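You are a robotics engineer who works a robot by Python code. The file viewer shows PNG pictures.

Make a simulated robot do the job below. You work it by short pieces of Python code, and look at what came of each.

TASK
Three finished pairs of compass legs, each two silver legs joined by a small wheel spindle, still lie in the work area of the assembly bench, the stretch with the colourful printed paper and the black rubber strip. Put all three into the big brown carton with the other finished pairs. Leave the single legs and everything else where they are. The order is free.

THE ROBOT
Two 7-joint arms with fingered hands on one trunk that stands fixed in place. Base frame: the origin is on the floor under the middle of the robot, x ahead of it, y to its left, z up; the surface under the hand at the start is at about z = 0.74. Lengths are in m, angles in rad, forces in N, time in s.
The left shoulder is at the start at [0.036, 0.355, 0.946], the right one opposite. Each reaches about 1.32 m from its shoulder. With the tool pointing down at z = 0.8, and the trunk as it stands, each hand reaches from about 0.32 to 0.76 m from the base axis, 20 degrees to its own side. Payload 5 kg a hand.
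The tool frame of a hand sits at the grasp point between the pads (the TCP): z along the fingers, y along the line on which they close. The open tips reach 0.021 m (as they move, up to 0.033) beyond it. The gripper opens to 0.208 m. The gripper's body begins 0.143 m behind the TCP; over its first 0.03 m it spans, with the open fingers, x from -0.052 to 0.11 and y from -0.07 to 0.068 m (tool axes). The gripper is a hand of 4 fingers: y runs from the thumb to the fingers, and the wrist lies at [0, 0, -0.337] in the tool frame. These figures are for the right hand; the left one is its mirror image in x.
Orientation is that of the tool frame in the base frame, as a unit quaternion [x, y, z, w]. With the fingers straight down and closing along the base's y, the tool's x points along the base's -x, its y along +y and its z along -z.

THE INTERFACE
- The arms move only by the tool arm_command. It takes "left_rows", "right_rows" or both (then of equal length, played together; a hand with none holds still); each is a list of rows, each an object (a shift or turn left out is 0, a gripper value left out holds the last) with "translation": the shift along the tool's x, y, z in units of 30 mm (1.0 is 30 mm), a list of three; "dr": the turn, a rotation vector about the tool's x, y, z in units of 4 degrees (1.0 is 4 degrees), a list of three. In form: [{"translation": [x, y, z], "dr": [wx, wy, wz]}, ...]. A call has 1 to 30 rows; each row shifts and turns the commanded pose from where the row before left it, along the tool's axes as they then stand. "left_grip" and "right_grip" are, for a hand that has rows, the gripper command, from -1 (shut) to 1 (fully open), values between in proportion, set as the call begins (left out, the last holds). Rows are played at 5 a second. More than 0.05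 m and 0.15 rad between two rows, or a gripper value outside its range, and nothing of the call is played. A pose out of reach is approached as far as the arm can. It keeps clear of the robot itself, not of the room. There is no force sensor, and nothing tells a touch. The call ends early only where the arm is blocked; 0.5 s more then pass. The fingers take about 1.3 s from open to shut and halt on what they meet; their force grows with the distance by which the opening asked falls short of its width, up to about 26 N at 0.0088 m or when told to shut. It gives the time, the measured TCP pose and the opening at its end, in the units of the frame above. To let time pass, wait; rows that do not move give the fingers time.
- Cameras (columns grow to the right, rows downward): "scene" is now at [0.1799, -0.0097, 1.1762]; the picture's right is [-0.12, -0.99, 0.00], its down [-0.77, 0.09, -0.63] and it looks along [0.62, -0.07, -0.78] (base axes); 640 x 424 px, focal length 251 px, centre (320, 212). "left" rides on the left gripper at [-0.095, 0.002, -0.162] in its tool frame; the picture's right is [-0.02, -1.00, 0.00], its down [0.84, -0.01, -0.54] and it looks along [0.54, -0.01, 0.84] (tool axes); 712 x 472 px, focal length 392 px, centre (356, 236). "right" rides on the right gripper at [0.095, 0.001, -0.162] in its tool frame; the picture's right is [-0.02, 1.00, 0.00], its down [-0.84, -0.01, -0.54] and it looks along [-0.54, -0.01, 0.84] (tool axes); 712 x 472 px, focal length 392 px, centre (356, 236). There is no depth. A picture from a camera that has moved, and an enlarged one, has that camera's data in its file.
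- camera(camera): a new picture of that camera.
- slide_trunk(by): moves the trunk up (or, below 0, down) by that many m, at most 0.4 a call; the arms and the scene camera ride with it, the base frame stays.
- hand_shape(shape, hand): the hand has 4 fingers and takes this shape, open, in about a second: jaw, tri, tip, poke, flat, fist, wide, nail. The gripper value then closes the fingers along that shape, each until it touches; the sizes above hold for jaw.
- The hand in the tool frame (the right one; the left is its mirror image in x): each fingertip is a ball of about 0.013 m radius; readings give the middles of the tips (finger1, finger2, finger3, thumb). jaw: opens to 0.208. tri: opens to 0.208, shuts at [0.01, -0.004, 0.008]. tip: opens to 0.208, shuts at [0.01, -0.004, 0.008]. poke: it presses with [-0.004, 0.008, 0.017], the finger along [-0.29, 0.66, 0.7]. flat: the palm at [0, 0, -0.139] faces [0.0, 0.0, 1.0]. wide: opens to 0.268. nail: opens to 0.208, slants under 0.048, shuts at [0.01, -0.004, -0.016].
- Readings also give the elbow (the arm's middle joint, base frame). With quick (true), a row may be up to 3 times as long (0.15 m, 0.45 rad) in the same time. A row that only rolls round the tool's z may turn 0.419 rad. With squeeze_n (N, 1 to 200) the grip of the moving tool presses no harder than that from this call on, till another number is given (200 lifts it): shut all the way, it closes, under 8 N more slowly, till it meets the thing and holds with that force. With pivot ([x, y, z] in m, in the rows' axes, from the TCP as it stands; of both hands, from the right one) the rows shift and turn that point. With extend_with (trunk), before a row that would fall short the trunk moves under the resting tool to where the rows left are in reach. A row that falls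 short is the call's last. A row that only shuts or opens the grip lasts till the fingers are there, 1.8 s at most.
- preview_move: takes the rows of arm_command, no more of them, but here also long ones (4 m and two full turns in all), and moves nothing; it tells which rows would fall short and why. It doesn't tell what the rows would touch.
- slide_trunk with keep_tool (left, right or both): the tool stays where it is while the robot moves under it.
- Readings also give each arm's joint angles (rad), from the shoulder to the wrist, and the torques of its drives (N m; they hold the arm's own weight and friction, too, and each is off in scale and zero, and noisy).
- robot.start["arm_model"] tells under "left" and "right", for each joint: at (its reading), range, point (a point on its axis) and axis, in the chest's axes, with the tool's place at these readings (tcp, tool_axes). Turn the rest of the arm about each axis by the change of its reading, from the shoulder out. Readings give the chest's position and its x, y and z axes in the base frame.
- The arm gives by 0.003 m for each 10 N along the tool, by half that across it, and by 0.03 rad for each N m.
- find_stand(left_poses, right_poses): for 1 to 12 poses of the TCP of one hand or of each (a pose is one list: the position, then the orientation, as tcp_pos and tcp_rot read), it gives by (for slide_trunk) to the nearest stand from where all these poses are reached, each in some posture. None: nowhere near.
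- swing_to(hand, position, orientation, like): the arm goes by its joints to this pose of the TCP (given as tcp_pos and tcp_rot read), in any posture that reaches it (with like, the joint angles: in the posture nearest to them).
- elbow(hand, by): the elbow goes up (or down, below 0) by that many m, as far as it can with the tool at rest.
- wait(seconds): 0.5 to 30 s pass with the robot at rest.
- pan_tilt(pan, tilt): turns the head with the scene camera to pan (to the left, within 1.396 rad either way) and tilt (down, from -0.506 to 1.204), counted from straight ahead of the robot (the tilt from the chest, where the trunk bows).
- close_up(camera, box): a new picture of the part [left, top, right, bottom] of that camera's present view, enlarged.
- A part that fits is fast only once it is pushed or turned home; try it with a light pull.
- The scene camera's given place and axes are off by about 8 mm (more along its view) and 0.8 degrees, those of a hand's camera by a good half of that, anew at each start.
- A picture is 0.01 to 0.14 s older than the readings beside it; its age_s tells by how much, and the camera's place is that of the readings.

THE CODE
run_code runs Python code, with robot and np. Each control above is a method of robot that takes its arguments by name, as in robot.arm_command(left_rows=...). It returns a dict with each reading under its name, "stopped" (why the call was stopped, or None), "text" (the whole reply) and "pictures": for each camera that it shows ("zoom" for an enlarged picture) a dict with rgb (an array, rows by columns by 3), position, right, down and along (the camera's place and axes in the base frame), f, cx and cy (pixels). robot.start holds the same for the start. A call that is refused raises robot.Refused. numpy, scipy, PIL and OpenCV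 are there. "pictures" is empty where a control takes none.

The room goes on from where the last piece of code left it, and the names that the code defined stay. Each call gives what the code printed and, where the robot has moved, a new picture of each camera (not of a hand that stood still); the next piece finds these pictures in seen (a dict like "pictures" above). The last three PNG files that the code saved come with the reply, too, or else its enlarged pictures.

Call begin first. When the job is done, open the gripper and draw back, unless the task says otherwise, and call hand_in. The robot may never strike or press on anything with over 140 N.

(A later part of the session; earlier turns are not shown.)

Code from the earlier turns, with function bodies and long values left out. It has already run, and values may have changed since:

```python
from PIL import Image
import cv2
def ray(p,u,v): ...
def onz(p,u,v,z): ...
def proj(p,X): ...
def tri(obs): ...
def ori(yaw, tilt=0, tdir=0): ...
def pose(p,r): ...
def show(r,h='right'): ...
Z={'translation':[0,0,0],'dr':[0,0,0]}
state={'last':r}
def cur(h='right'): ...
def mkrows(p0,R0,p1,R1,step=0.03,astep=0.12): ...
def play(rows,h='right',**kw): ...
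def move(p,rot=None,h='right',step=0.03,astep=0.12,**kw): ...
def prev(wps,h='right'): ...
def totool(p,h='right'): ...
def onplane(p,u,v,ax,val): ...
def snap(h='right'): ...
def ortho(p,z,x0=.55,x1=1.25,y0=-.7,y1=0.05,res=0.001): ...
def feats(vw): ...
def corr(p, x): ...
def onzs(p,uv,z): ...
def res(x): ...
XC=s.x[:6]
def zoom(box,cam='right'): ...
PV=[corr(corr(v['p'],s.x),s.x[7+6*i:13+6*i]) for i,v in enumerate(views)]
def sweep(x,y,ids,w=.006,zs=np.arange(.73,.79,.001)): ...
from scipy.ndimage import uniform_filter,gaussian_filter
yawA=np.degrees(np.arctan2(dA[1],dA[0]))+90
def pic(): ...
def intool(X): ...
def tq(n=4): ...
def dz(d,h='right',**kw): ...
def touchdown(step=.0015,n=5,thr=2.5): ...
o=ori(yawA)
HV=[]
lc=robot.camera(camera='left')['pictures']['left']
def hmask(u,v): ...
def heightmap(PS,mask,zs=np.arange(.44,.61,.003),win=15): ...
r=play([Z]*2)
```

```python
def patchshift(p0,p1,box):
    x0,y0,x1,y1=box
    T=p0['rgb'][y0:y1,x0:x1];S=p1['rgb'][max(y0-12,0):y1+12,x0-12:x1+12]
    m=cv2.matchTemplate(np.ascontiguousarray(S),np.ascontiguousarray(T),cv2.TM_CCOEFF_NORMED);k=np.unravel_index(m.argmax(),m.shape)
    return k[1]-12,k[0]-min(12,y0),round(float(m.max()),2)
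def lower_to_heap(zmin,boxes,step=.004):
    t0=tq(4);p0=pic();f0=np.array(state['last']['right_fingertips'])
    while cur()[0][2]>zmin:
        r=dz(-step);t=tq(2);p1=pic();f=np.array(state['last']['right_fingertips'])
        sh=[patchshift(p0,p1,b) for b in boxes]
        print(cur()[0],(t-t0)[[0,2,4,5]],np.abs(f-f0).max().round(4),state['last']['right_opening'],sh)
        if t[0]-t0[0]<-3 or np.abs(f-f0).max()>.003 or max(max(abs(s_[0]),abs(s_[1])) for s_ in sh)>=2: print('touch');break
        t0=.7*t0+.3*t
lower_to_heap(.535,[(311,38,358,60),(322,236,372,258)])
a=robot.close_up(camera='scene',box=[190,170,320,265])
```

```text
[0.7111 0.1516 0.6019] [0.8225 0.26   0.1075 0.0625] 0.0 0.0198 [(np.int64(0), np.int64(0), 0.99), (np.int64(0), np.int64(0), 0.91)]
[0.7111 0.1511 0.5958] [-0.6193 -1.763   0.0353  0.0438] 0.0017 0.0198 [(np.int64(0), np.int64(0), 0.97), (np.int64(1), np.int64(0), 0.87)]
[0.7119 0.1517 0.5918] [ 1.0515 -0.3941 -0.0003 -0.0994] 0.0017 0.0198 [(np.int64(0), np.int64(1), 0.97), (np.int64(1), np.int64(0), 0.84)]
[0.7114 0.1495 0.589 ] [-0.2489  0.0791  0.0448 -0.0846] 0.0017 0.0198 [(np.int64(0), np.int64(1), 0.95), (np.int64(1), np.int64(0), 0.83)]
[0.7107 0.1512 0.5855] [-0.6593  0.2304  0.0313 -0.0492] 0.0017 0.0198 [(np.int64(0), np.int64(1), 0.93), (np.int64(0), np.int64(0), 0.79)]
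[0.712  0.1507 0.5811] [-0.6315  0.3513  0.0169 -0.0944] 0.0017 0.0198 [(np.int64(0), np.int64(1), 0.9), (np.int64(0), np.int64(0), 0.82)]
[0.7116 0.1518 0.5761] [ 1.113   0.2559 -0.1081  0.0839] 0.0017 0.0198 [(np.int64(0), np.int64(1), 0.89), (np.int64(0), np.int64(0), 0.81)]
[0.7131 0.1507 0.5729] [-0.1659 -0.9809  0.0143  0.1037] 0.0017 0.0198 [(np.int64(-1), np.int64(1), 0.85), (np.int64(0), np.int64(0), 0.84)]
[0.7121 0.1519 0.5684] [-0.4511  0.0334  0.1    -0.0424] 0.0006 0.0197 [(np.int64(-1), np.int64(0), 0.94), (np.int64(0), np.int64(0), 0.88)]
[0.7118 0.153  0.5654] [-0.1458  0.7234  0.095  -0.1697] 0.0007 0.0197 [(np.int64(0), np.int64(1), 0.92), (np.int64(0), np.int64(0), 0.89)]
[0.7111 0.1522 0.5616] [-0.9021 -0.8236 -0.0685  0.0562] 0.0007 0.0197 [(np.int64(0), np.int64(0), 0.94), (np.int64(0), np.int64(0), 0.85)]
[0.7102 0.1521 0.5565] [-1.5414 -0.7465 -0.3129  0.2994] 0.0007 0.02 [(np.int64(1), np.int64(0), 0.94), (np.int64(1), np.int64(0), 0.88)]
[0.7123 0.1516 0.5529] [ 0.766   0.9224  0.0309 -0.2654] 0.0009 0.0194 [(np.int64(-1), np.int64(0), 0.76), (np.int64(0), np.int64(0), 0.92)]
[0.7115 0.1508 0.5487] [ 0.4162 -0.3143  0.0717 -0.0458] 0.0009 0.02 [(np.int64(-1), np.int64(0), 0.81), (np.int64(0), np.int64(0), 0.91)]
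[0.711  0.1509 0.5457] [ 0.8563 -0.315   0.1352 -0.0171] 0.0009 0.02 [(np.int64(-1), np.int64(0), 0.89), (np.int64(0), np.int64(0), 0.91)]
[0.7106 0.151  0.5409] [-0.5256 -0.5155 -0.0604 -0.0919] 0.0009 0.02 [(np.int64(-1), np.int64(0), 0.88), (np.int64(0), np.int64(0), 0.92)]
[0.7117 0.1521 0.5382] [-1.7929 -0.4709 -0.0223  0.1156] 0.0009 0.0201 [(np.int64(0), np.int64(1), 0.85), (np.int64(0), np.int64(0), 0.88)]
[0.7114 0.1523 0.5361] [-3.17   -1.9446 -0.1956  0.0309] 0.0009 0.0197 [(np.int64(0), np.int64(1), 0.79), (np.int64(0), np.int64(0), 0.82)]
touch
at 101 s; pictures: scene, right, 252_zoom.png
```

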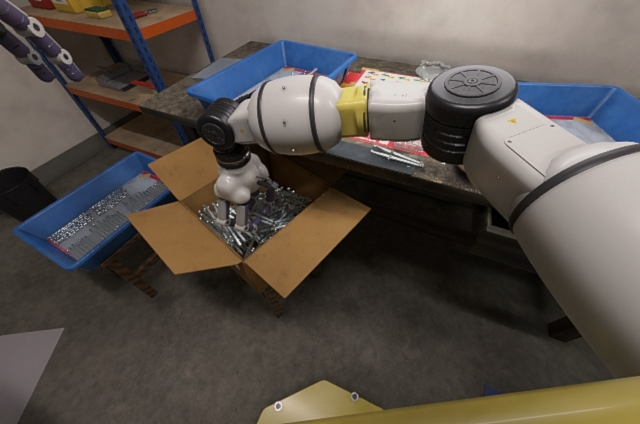

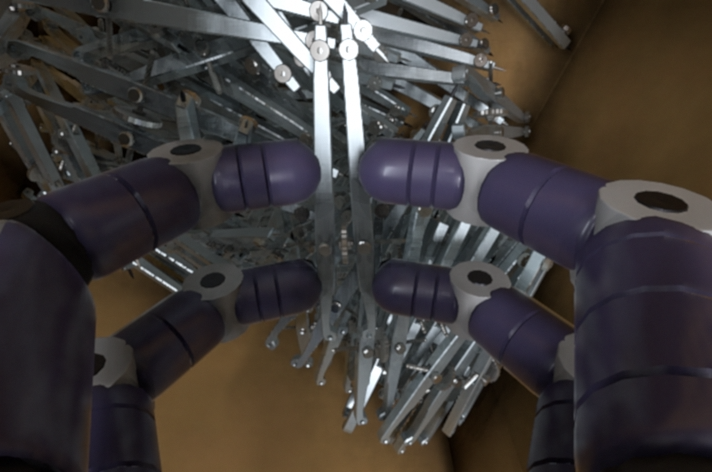

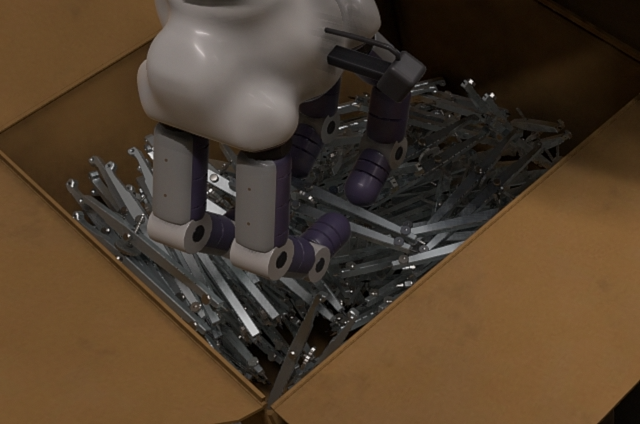

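```python
r=dz(.003)
r=play([Z]*2,right_grip=-0.72);r=play([Z]*3,right_grip=-0.58);show(r)
p1=pic();Image.fromarray(p1['rgb']).save('rel.png')
r=move(cur()[0]+[0,0,.04],step=.008)
r=move([.70,.145,.62],step=.012);r=play([Z]*2);show(r)
a=robot.close_up(camera='scene',box=[190,170,320,265])
Image.fromarray(a['pictures']['zoom']['rgb']).save('s.png')
```

```text
t 103.9 stopped None pos [0.7118, 0.1518, 0.5358] rot [-0.512, 0.859, 0.001, 0.002] open 0.0431
 tips [[0.0284, 0.0348, -0.0167], [-0.0292, 0.0338, -0.0162], [-0.0298, -0.0334, -0.0157], [0.0286, -0.0355, -0.0164]] 
 q [1.67, -0.072, -1.785, 1.218, -1.459, 1.377, 1.772] elbow [0.5422, -0.283, 0.9577]
t 107.2 stopped None pos [0.6997, 0.1446, 0.6216] rot [-0.512, 0.859, 0.002, 0.002] open 0.0431
 tips [[0.0284, 0.0348, -0.0167], [-0.0295, 0.0354, -0.0165], [-0.0298, -0.0334, -0.0157], [0.0286, -0.0355, -0.0164]] 
 q [1.759, -0.04, -1.723, 1.281, -1.403, 1.454, 1.798] elbow [0.5423, -0.2963, 1.0048]
at 107 s; pictures: scene, right, rel.png, s.png
```

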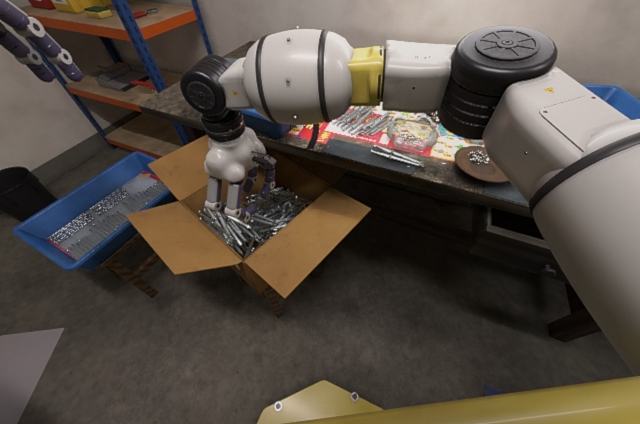

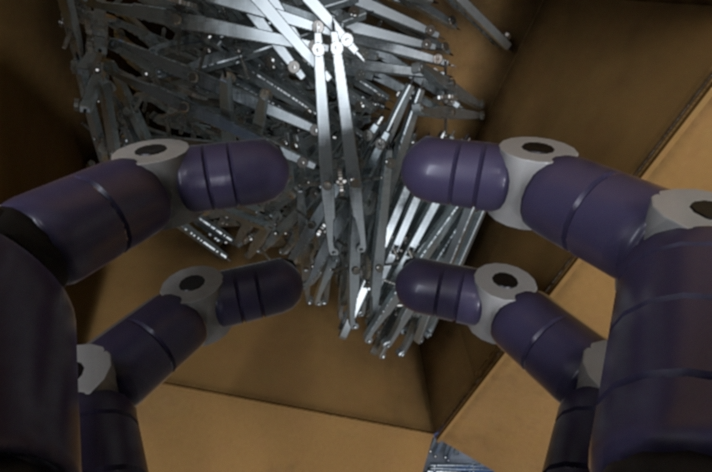

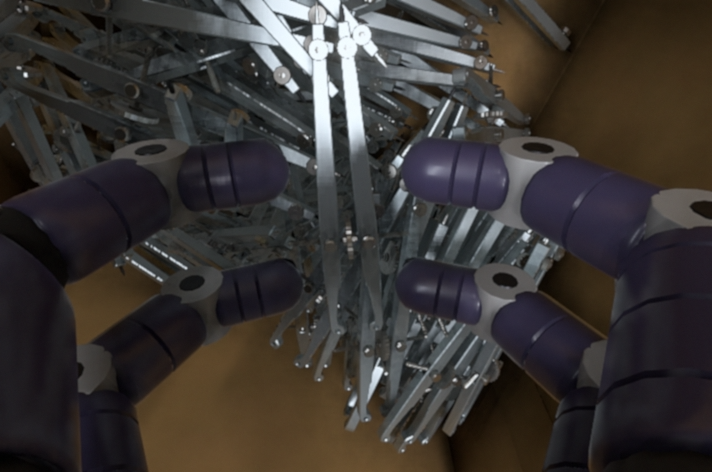

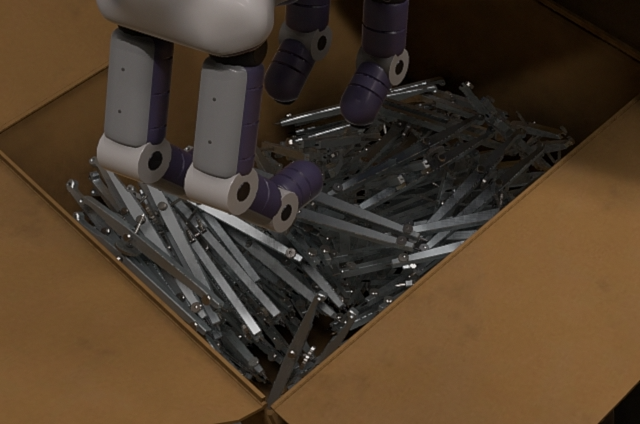

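```python
for P in [[.67,.11,.70],[.645,-.01,.78],[.64,-.12,.82]]:
    r=move(P,o,step=.025)
r=move([.695,-.28,.83],ori(150),step=.025);r=play([Z]*3);show(r)
pB1=pic();z1=zoom([130,0,480,330])
```

```text
t 114.0 stopped None pos [0.6978, -0.2808, 0.8305] rot [-0.501, 0.865, -0.003, -0.007] open 0.0431
 tips [[0.0284, 0.0348, -0.0167], [-0.0295, 0.0354, -0.0165], [-0.0298, -0.0334, -0.0157], [0.0286, -0.0355, -0.0164]] 
 q [1.986, 0.696, -1.609, 1.698, -1.279, 1.735, 1.539] elbow [0.4257, -0.6549, 1.0869]
at 114 s; pictures: scene, right, 269_zoom.png
```

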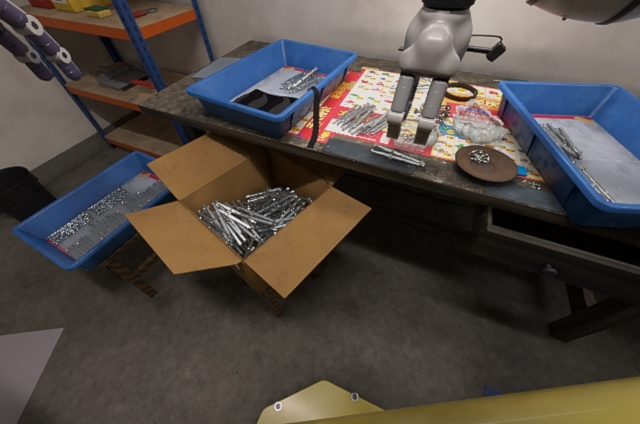

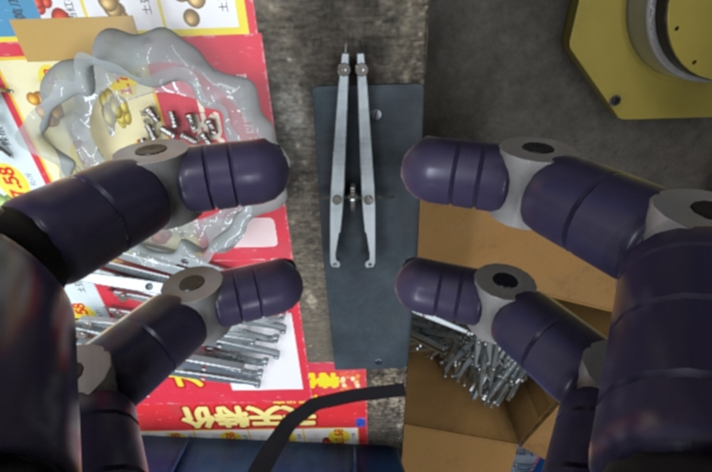

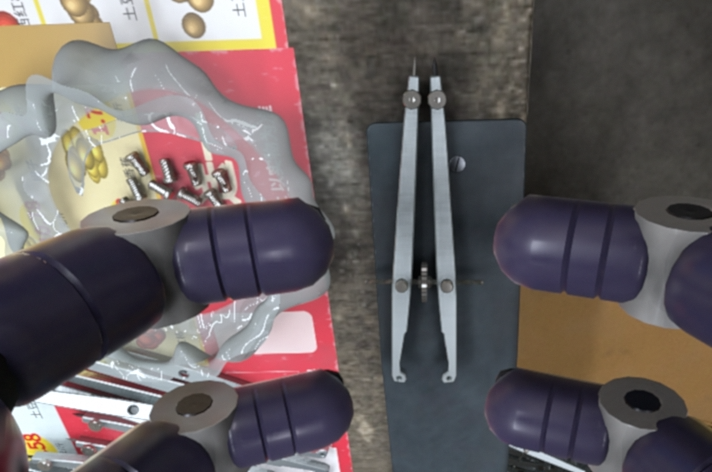

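```python
kB=onz(pB1,353,70,.752);sB=onz(pB1,353,199,.7565);hB=onz(pB1,353,265,.759)
dB=(hB-kB)[:2];dB/=np.linalg.norm(dB);yawB=np.degrees(np.arctan2(dB[1],dB[0]))+90;nB=np.array([dB[1],-dB[0]])
print(kB,sB,hB,yawB,nB)
def ortho2(p,z,c,d,ar=(-.12,.24),nr=(-.06,.16),res=.0005,grid=.02):
    n=np.array([d[1],-d[0]]);A,N=np.meshgrid(np.arange(ar[1],ar[0],-res),np.arange(nr[1],nr[0],-res))
    D=np.stack([c[0]+A*d[0]+N*n[0],c[1]+A*d[1]+N*n[1],np.full_like(A,z)],-1)-p['position']
    zz=D@p['along'];u=p['cx']+p['f']*(D@p['right'])/zz;v=p['cy']+p['f']*(D@p['down'])/zz
    im=cv2.remap(np.ascontiguousarray(p['rgb']),(u-.5).astype('f4'),(v-.5).astype('f4'),cv2.INTER_LINEAR)
    ov=im.copy()
    for a_ in np.arange(np.ceil(ar[0]/grid)*grid,ar[1],grid):
        x=int((ar[1]-a_)/res);cv2.line(ov,(x,0),(x,im.shape[0]),(0,255,0),1);cv2.putText(im,'%d'%round(a_*100),(x,im.shape[0]-5),0,.4,(255,255,0),1)
    for a_ in np.arange(np.ceil(nr[0]/grid)*grid,nr[1],grid):
        y=int((nr[1]-a_)/res);cv2.line(ov,(0,y),(im.shape[1],y),(0,255,0),1);cv2.putText(im,'%d'%round(a_*100),(2,y),0,.4,(255,255,0),1)
    return cv2.addWeighted(im,.75,ov,.25,0)
T=[ortho2(PV[i],.765,sB,dB) for i in [1,2,5,7]]
Image.fromarray(np.vstack([np.hstack(T[:2]),np.hstack(T[2:])])).save('o.png')
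```

```text
[ 0.6704 -0.3241  0.752 ] [ 0.7104 -0.2563  0.7565] [ 0.7368 -0.2115  0.759 ] 149.47527865511395 [ 0.8614 -0.5079]
at 114 s; pictures: o.png
```

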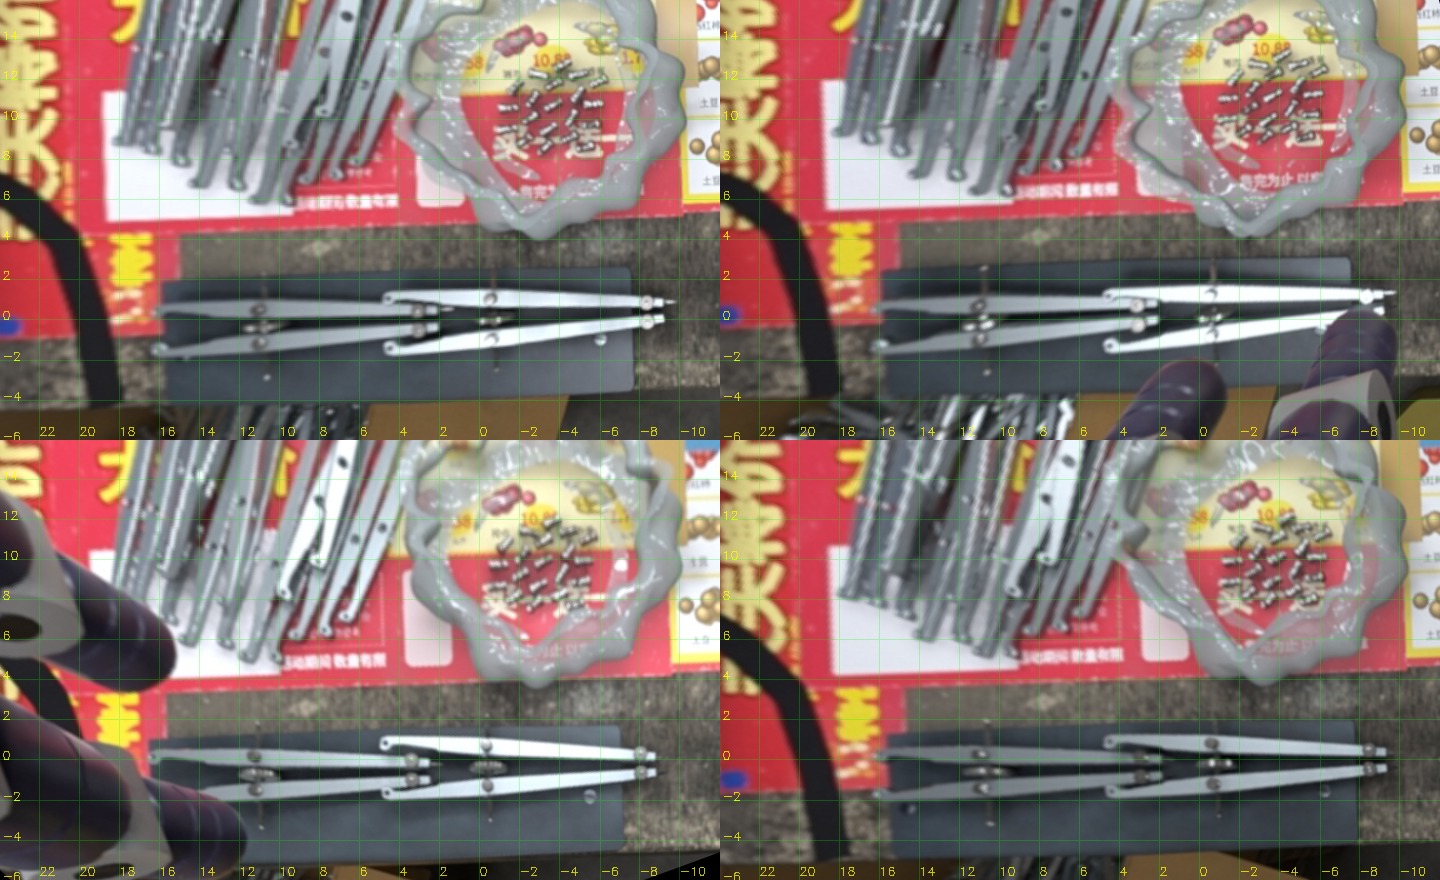

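```python
r=robot.hand_shape(shape='jaw',hand='right');state['last']=r
oB=ori(yawB);g1=sB[:2]+.069*dB
r=play([Z],right_grip=-0.56)
r=move([*g1,.82],oB,step=.02)
r=move([*g1,.785],oB,step=.01);r=play([Z]*3);show(r)
z1=zoom([130,0,480,330])
a=robot.close_up(camera='scene',box=[310,105,430,185])
```

```text
t 121.8 stopped None pos [0.7452, -0.1961, 0.7861] rot [-0.499, 0.867, 0.001, 0.005] open 0.0451
 tips [[0.0288, 0.0354, 0.0072], [-0.029, 0.036, 0.0081], [-0.0289, -0.0344, 0.0085], [0.0296, -0.0365, 0.0091]] 
 q [1.915, 0.536, -1.628, 1.571, -1.33, 1.649, 1.567] elbow [0.4741, -0.5829, 1.075]
at 122 s; pictures: scene, right, 276_zoom.png, 277_zoom.png
```

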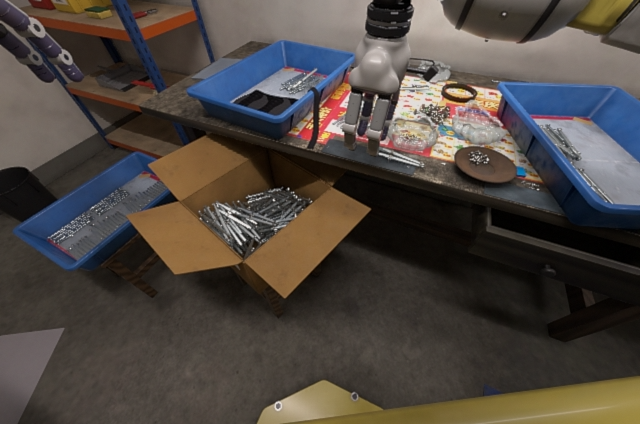

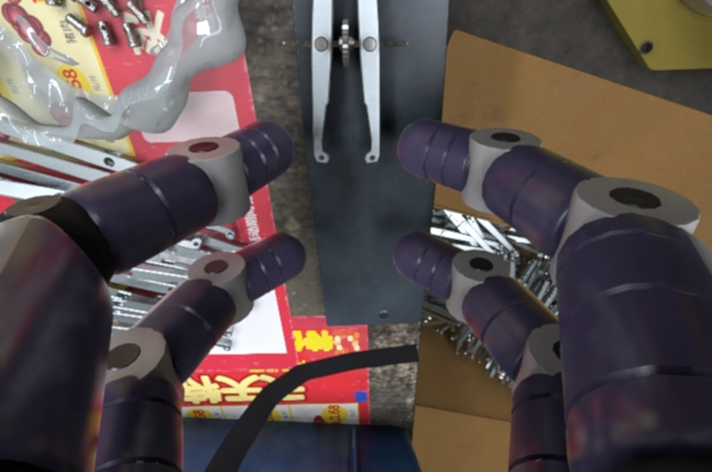

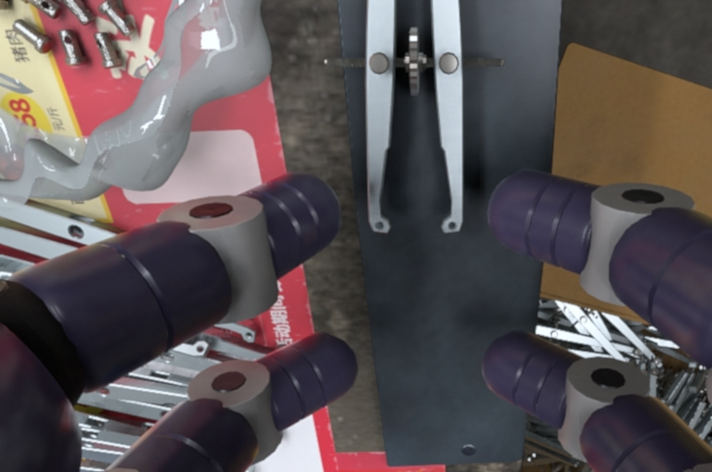

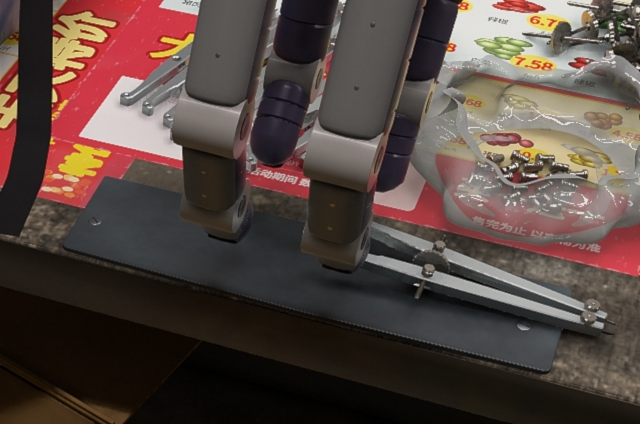

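```python
p=corr(seen['right'],XC);print(intool(onz(p,346,45,.7565)),intool(onz(p,346,158,.759)))
r=move([*(g1-.002*dB),.766],oB,step=.006);r=play([Z]*2);print(cur()[0])
r=play([Z],right_grip=-0.82,squeeze_n=6);r=play([Z]*3);show(r)
r=move([*(g1+.018*dB-.003*nB),.766],oB,step=.005);r=play([Z]*2);show(r)
a=robot.close_up(camera='scene',box=[310,105,430,185])
```

```text
[ 0.069  -0.0012  0.0289] [ 0.0183 -0.0023  0.0269]
[ 0.7435 -0.1998  0.7668]
t 125.4 stopped None pos [0.7433, -0.1997, 0.7667] rot [-0.494, 0.87, 0.0, -0.002] open 0.0246
 tips [[0.0289, 0.0285, 0.0081], [-0.0297, 0.0182, 0.0055], [-0.0291, -0.0172, 0.0055], [0.0296, -0.0261, 0.0091]] 
 q [1.895, 0.538, -1.639, 1.58, -1.342, 1.641, 1.58] elbow [0.4763, -0.5846, 1.0626]
t 127.3 stopped None pos [0.7507, -0.1806, 0.7645] rot [-0.495, 0.869, -0.001, -0.003] open 0.0243
 tips [[0.0293, 0.0283, 0.0076], [-0.0297, 0.0182, 0.0055], [-0.0291, -0.0172, 0.0055], [0.0282, -0.027, 0.0088]] 
 q [1.892, 0.497, -1.639, 1.543, -1.344, 1.641, 1.58] elbow [0.4877, -0.5641, 1.0623]
at 127 s; pictures: scene, right, 285_zoom.png
```

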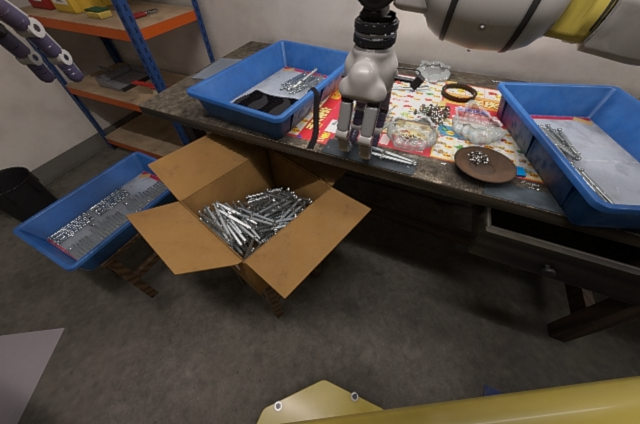

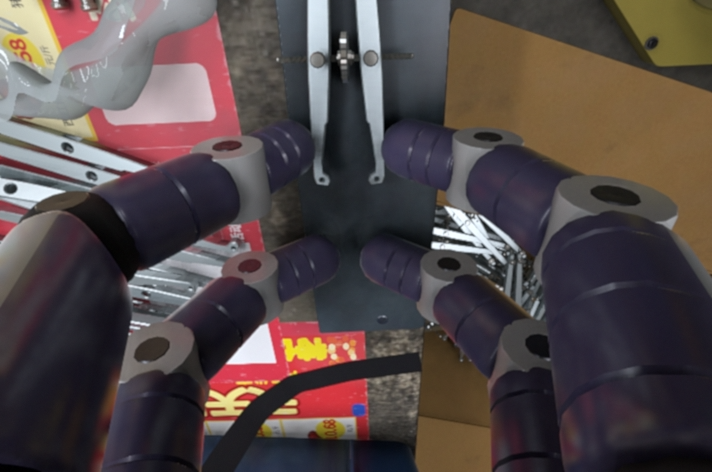

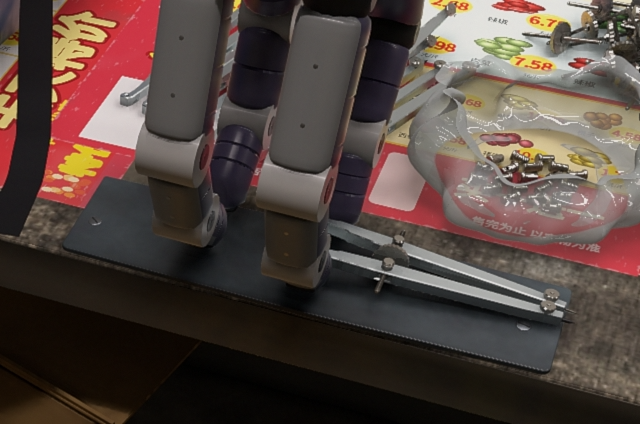

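```python
p=corr(seen['right'],XC)
for z in [.742,.755]: print('strap',intool(onz(p,405,355,z)),intool(onz(p,320,370,z)))
r=move([*(g1+.064*dB-.008*nB),.766],oB,step=.006);r=play([Z]*2);show(r)
Image.fromarray(pic()['rgb']).save('d.png')
r=play([Z]*3,right_grip=-0.56)
r=move([*(g1+.055*dB-.008*nB),.81],oB,step=.01);r=play([Z]*3);show(r)
```

```text
strap [-0.1224  0.0354  0.0218] [-0.1372 -0.0233  0.0216]
strap [-0.1072  0.0331  0.0089] [-0.1209 -0.0213  0.0087]
t 129.7 stopped None pos [0.7726, -0.1365, 0.768] rot [-0.496, 0.868, -0.001, -0.001] open 0.0251
 tips [[0.0292, 0.0279, 0.0088], [-0.0297, 0.0182, 0.0055], [-0.0291, -0.0172, 0.0055], [0.0293, -0.0256, 0.0089]] 
 q [1.881, 0.408, -1.632, 1.449, -1.349, 1.637, 1.574] elbow [0.5034, -0.5221, 1.066]
t 133.6 stopped None pos [0.7658, -0.1449, 0.8114] rot [-0.499, 0.866, -0.002, 0.005] open 0.0472
 tips [[0.0293, 0.0361, 0.0083], [-0.0295, 0.0364, 0.0085], [-0.0292, -0.0345, 0.0075], [0.0289, -0.036, 0.0078]] 
 q [1.927, 0.421, -1.618, 1.452, -1.319, 1.67, 1.564] elbow [0.4954, -0.5281, 1.0898]
at 134 s; pictures: scene, right, d.png
```

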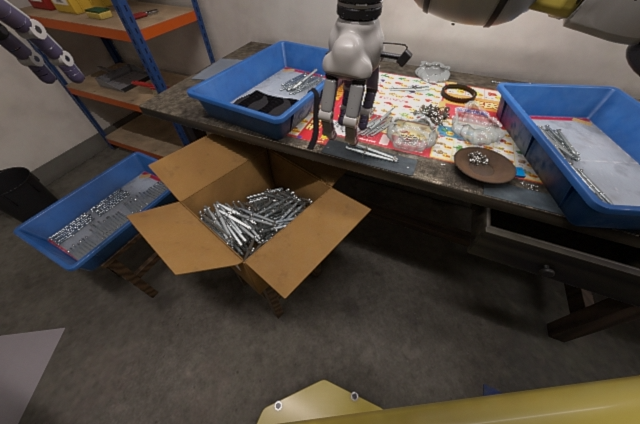

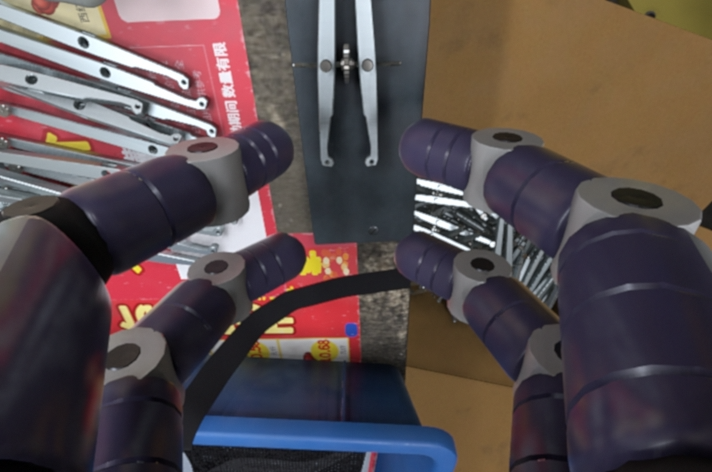

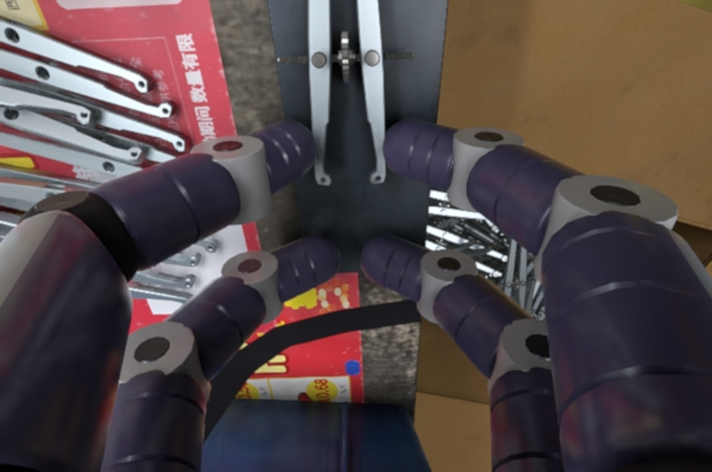

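```python
p=corr(seen['right'],XC);sB2=onz(p,347,66,.7565);hB2=onz(p,349,162,.759)
dB2=(hB2-sB2)[:2];dB2/=np.linalg.norm(dB2);print(sB2,hB2,(sB2-sB)[:2]@dB,(sB2-sB)[:2]@nB,np.degrees(np.arctan2(dB2[1],dB2[0]))+90)
g2=sB2[:2]-.001*dB
r=move([*g2,.825],oB,step=.02)
r=robot.hand_shape(shape='nail',hand='right');state['last']=r
r=play([Z],right_grip=-0.6)
r=move([*g2,.775],oB,step=.01);r=play([Z]*3);show(r)
a=robot.close_up(camera='scene',box=[310,105,430,185])
```

```text
[ 0.7385 -0.1943  0.7565] [ 0.7635 -0.1506  0.759 ] 0.06772063276983262 -0.007350677295016468 150.2136303151321
t 141.0 stopped None pos [0.7365, -0.1948, 0.7757] rot [-0.495, 0.869, 0.0, 0.0] open 0.0418
 tips [[0.0291, 0.0345, -0.0158], [-0.029, 0.0335, -0.0155], [-0.0286, -0.0331, -0.016], [0.029, -0.0335, -0.0148]] 
 q [1.897, 0.541, -1.625, 1.599, -1.342, 1.648, 1.593] elbow [0.4756, -0.5836, 1.0652]
at 141 s; pictures: scene, right, 299_zoom.png
```

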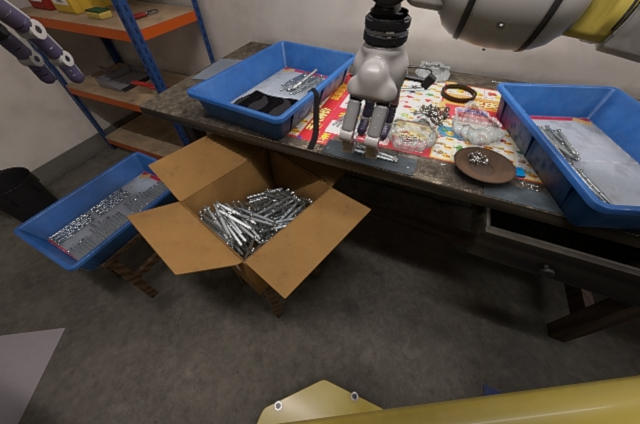

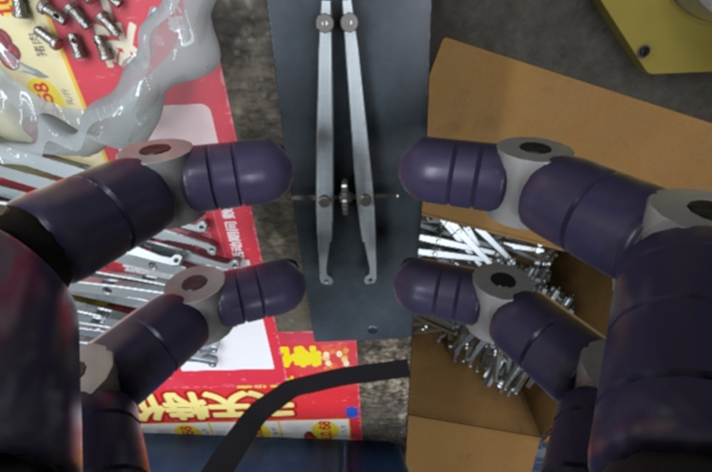

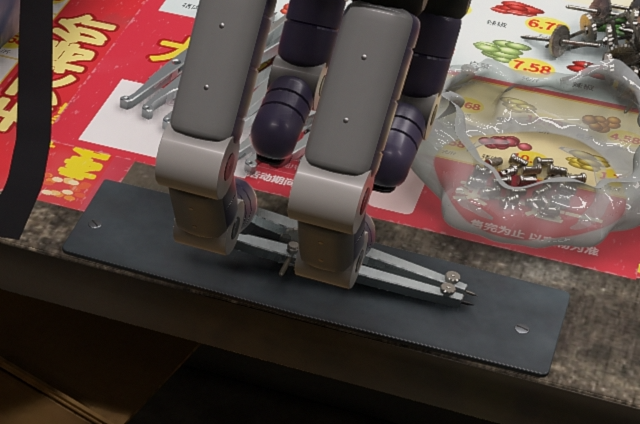

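```python
g2b=g2+.001*dB
t0=tq(3)
r=move([*g2b,.75],oB,step=.007);r=play([Z]*2);print(cur()[0],tq(3)-t0)
r=dz(.7415-cur()[0][2]);print(tq(3)-t0,cur()[0])
r=play([Z],right_grip=-1,squeeze_n=7);r=play([Z]*3);show(r)
Image.fromarray(pic()['rgb']).save('d.png')
r=move(cur()[0]+[0,0,.025],step=.005);r=play([Z]*2);show(r)
a=robot.close_up(camera='scene',box=[310,105,430,185]);Image.fromarray(a['pictures']['zoom']['rgb']).save('s.png')
```

```text
[ 0.7375 -0.1942  0.749 ] [ 0.6333  1.11   -0.43   -0.2767 -0.04    0.1233 -0.05  ]
[-0.0167  1.01    0.6933  0.43   -0.0967  0.1233 -0.0567] [ 0.7362 -0.1948  0.7415]
t 148.3 stopped None pos [0.7368, -0.194, 0.7428] rot [-0.497, 0.868, 0.0, 0.001] open 0.024
 tips [[0.0285, 0.0204, -0.0177], [-0.0294, 0.0263, -0.0169], [-0.0287, -0.026, -0.017], [0.0287, -0.0224, -0.0173]] 
 q [1.862, 0.545, -1.637, 1.614, -1.372, 1.614, 1.599] elbow [0.4811, -0.589, 1.0525]
t 150.8 stopped None pos [0.7384, -0.196, 0.7676] rot [-0.496, 0.868, -0.001, 0.0] open 0.0001
 tips [[0.0294, 0.0087, -0.0163], [-0.0287, 0.0108, -0.0177], [-0.0284, -0.0117, -0.0168], [0.029, -0.0125, -0.016]] 
 q [1.888, 0.541, -1.635, 1.599, -1.347, 1.634, 1.592] elbow [0.4758, -0.5879, 1.0689]
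at 151 s; pictures: scene, right, d.png, s.png
```

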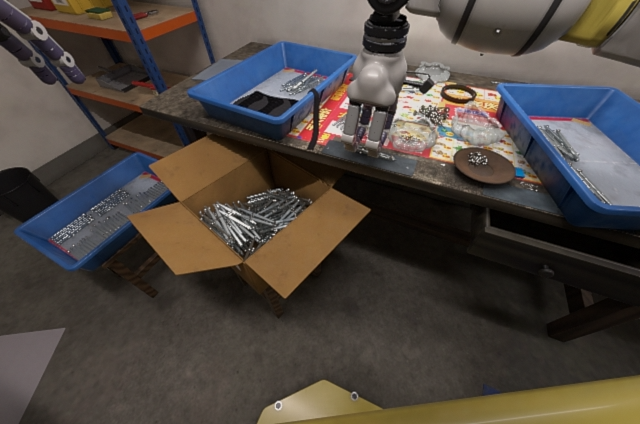

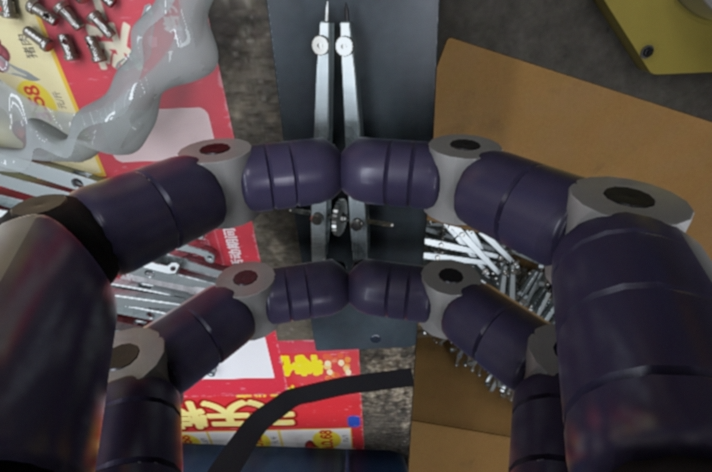

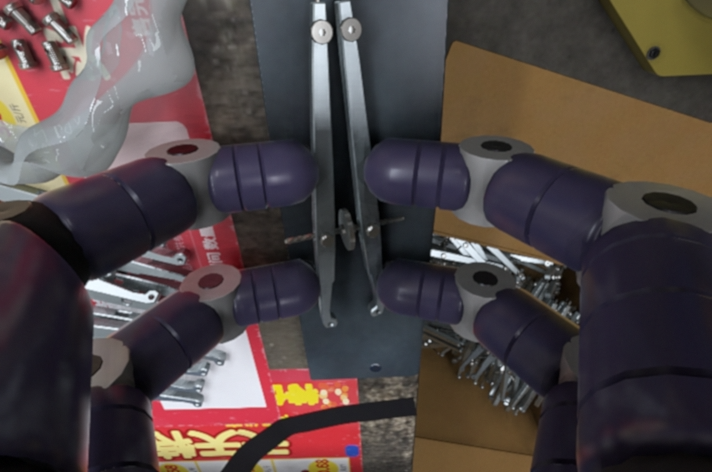

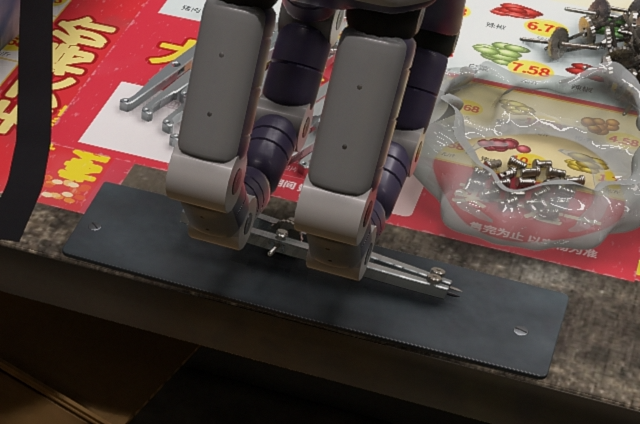

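```python
r=move(cur()[0]+[0,0,.012],step=.006)
r=play([Z]*2,right_grip=-0.6);r=play([Z]*2);show(r)
z1=zoom([230,0,470,330])
a=robot.close_up(camera='scene',box=[335,130,405,176])
```

```text
t 153.3 stopped None pos [0.7362, -0.1947, 0.7805] rot [-0.496, 0.868, -0.001, 0.0] open 0.0412
 tips [[0.0286, 0.0332, -0.0139], [-0.0291, 0.0328, -0.0164], [-0.0294, -0.0338, -0.0168], [0.0288, -0.0343, -0.0156]] 
 q [1.901, 0.538, -1.628, 1.592, -1.337, 1.648, 1.59] elbow [0.4742, -0.5829, 1.0727]
at 153 s; pictures: scene, right, 323_zoom.png, 324_zoom.png
```

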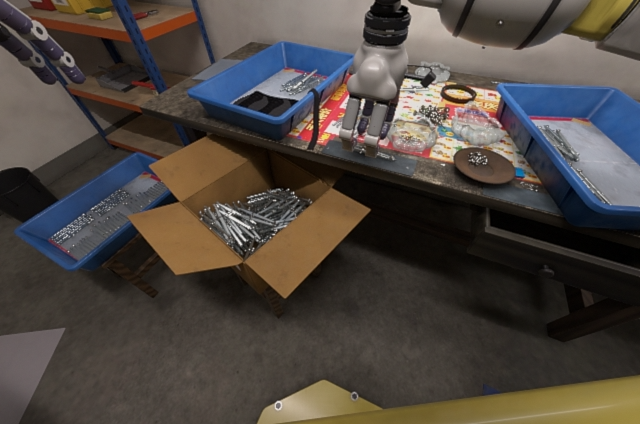

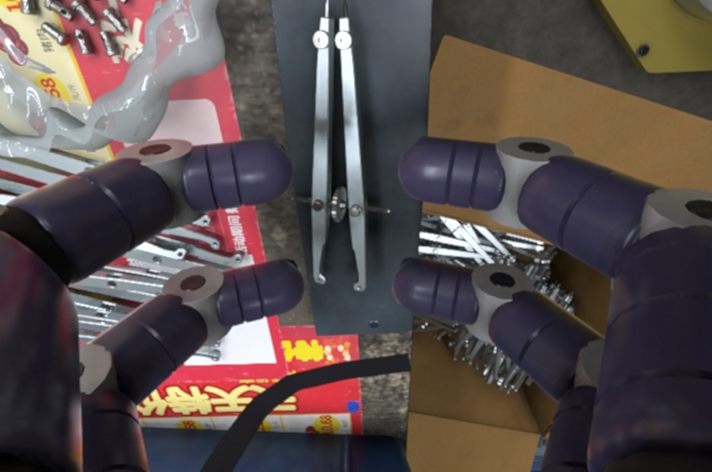

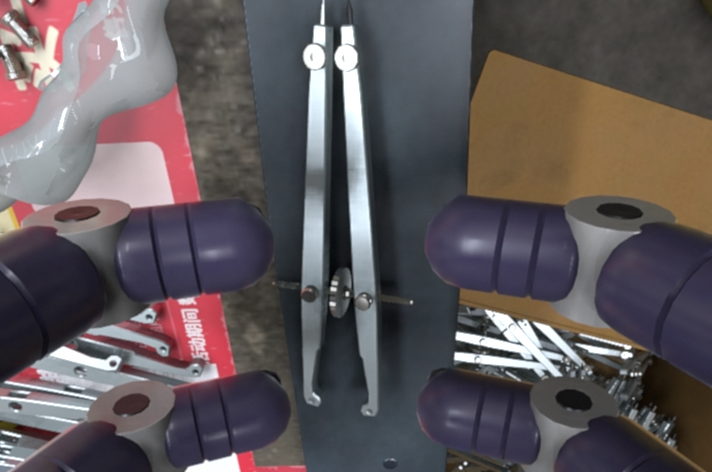

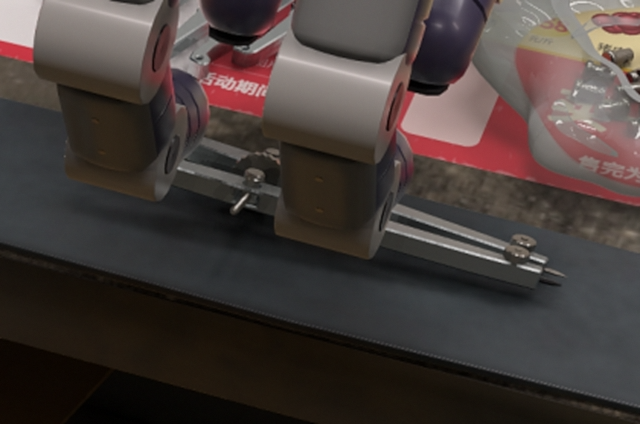

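```python
p=corr(seen['right'],XC)
s3=onz(p,339,204,.752);k3=onz(p,332,39,.752);h3=onz(p,340,284,.757)
print(intool(s3),intool(k3),intool(h3))
d3=(h3-k3)[:2];d3/=np.linalg.norm(d3);yaw3=np.degrees(np.arctan2(d3[1],d3[0]))+90;print(yaw3,(s3-sB)[:2]@dB,(s3-sB)[:2]@nB)
g3=s3[:2]-.003*d3;o3=ori(yaw3)
r=move([*g3,.765],o3,step=.008)
r=move([*g3,.746],o3,step=.007);r=play([Z]*2)
touchdown(step=.0013,n=7,thr=2)
z1=zoom([130,60,480,330])
```

```text
[-0.0089 -0.005   0.0285] [ 0.0704 -0.0054  0.0286] [-0.0599 -0.0059  0.0235]
149.28461081534627 0.07501614344637308 -0.00401904673715201
[ 0.7433 -0.1928  0.7445] [ 0.47    0.3858  0.3583  0.0067  0.1317 -0.1983 -0.1533] [-0.0139 -0.0164 -0.0168 -0.0156]
[ 0.7421 -0.1921  0.7438] [ 0.79   -0.8708 -0.4883  0.9733  0.005  -0.1683  0.0033] [-0.0139 -0.0164 -0.0168 -0.0156]
[ 0.7435 -0.1934  0.7428] [ 1.1    -0.2375 -0.7917  0.35   -0.0517 -0.0117  0.03  ] [-0.0139 -0.0164 -0.0168 -0.0156]
[ 0.743  -0.1922  0.7405] [ 1.86   -0.5408 -0.525   1.3033  0.0383 -0.0683 -0.0367] [-0.0139 -0.0164 -0.0168 -0.0156]
[ 0.7431 -0.193   0.7405] [ 0.3    -0.2242  0.0317  0.7767 -0.0983 -0.0217 -0.0767] [-0.0163 -0.0164 -0.0168 -0.0161]
[ 0.7432 -0.193   0.7405] [-2.21   -0.2108 -2.0483  1.4033  0.0083 -0.435  -0.0233] [-0.0163 -0.0164 -0.0168 -0.0161]
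touch
at 166 s; pictures: scene, right, 357_zoom.png
```

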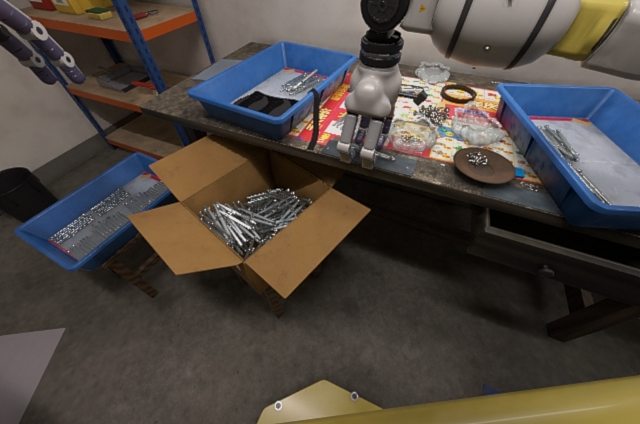

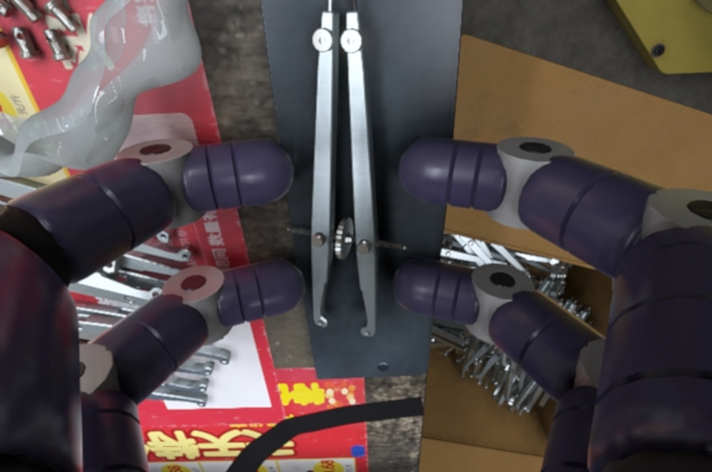

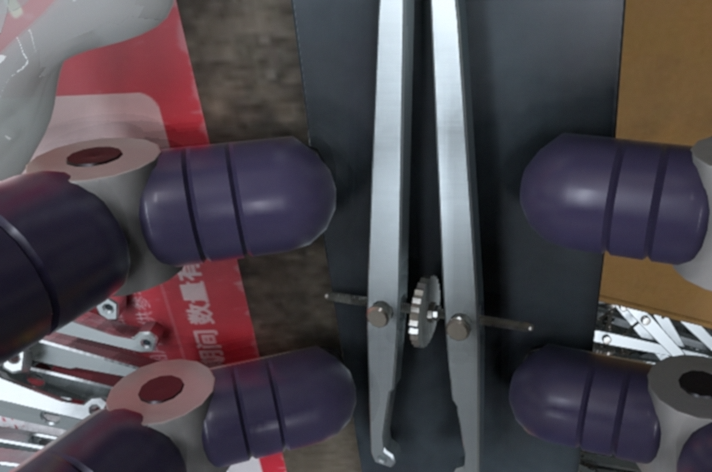

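```python
r=dz(.0007)
r=play([Z],right_grip=-1,squeeze_n=6);r=play([Z]*3);show(r)
z1=zoom([230,110,470,330])
```

```text
t 168.1 stopped None pos [0.7423, -0.1923, 0.7395] rot [-0.496, 0.869, 0.002, -0.001] open 0.0251
 tips [[0.0293, 0.0205, -0.0168], [-0.0291, 0.0269, -0.0152], [-0.0291, -0.0274, -0.0168], [0.0293, -0.0245, -0.0172]] 
 q [1.855, 0.536, -1.644, 1.593, -1.372, 1.609, 1.588] elbow [0.4813, -0.5842, 1.0511]
at 168 s; pictures: scene, right, 362_zoom.png
```

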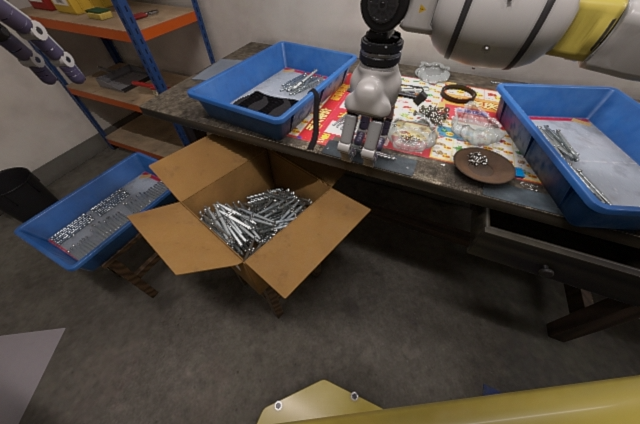

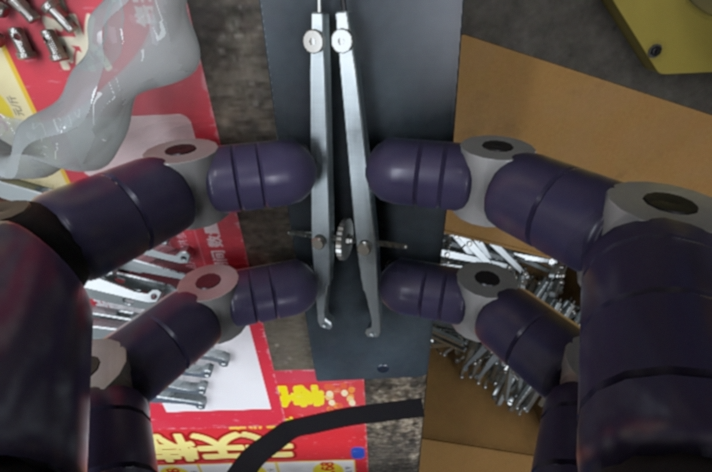

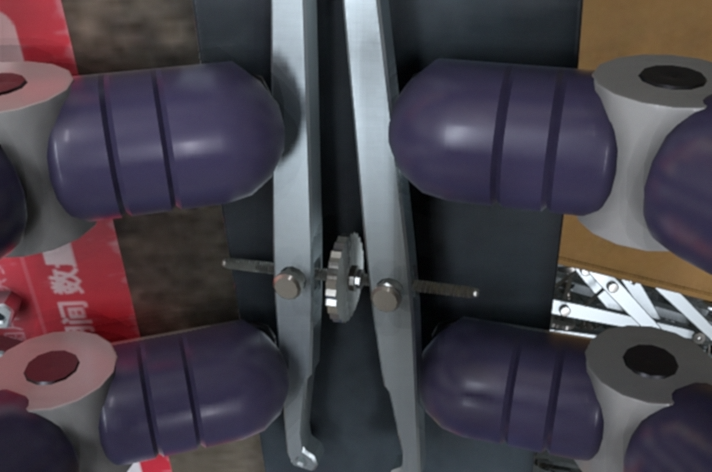

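```python
r=move(cur()[0]+[0,0,.012],step=.002);r=play([Z]*5);show(r)
z1=zoom([230,110,470,330])
```

```text
t 170.7 stopped None pos [0.743, -0.1923, 0.7507] rot [-0.495, 0.869, 0.003, -0.003] open 0.0226
 tips [[0.0295, 0.019, -0.0165], [-0.0288, 0.0244, -0.0169], [-0.0288, -0.0251, -0.0172], [0.0288, -0.0244, -0.0159]] 
 q [1.866, 0.534, -1.637, 1.587, -1.361, 1.625, 1.585] elbow [0.4795, -0.5811, 1.0547]
at 171 s; pictures: scene, right, 366_zoom.png
```

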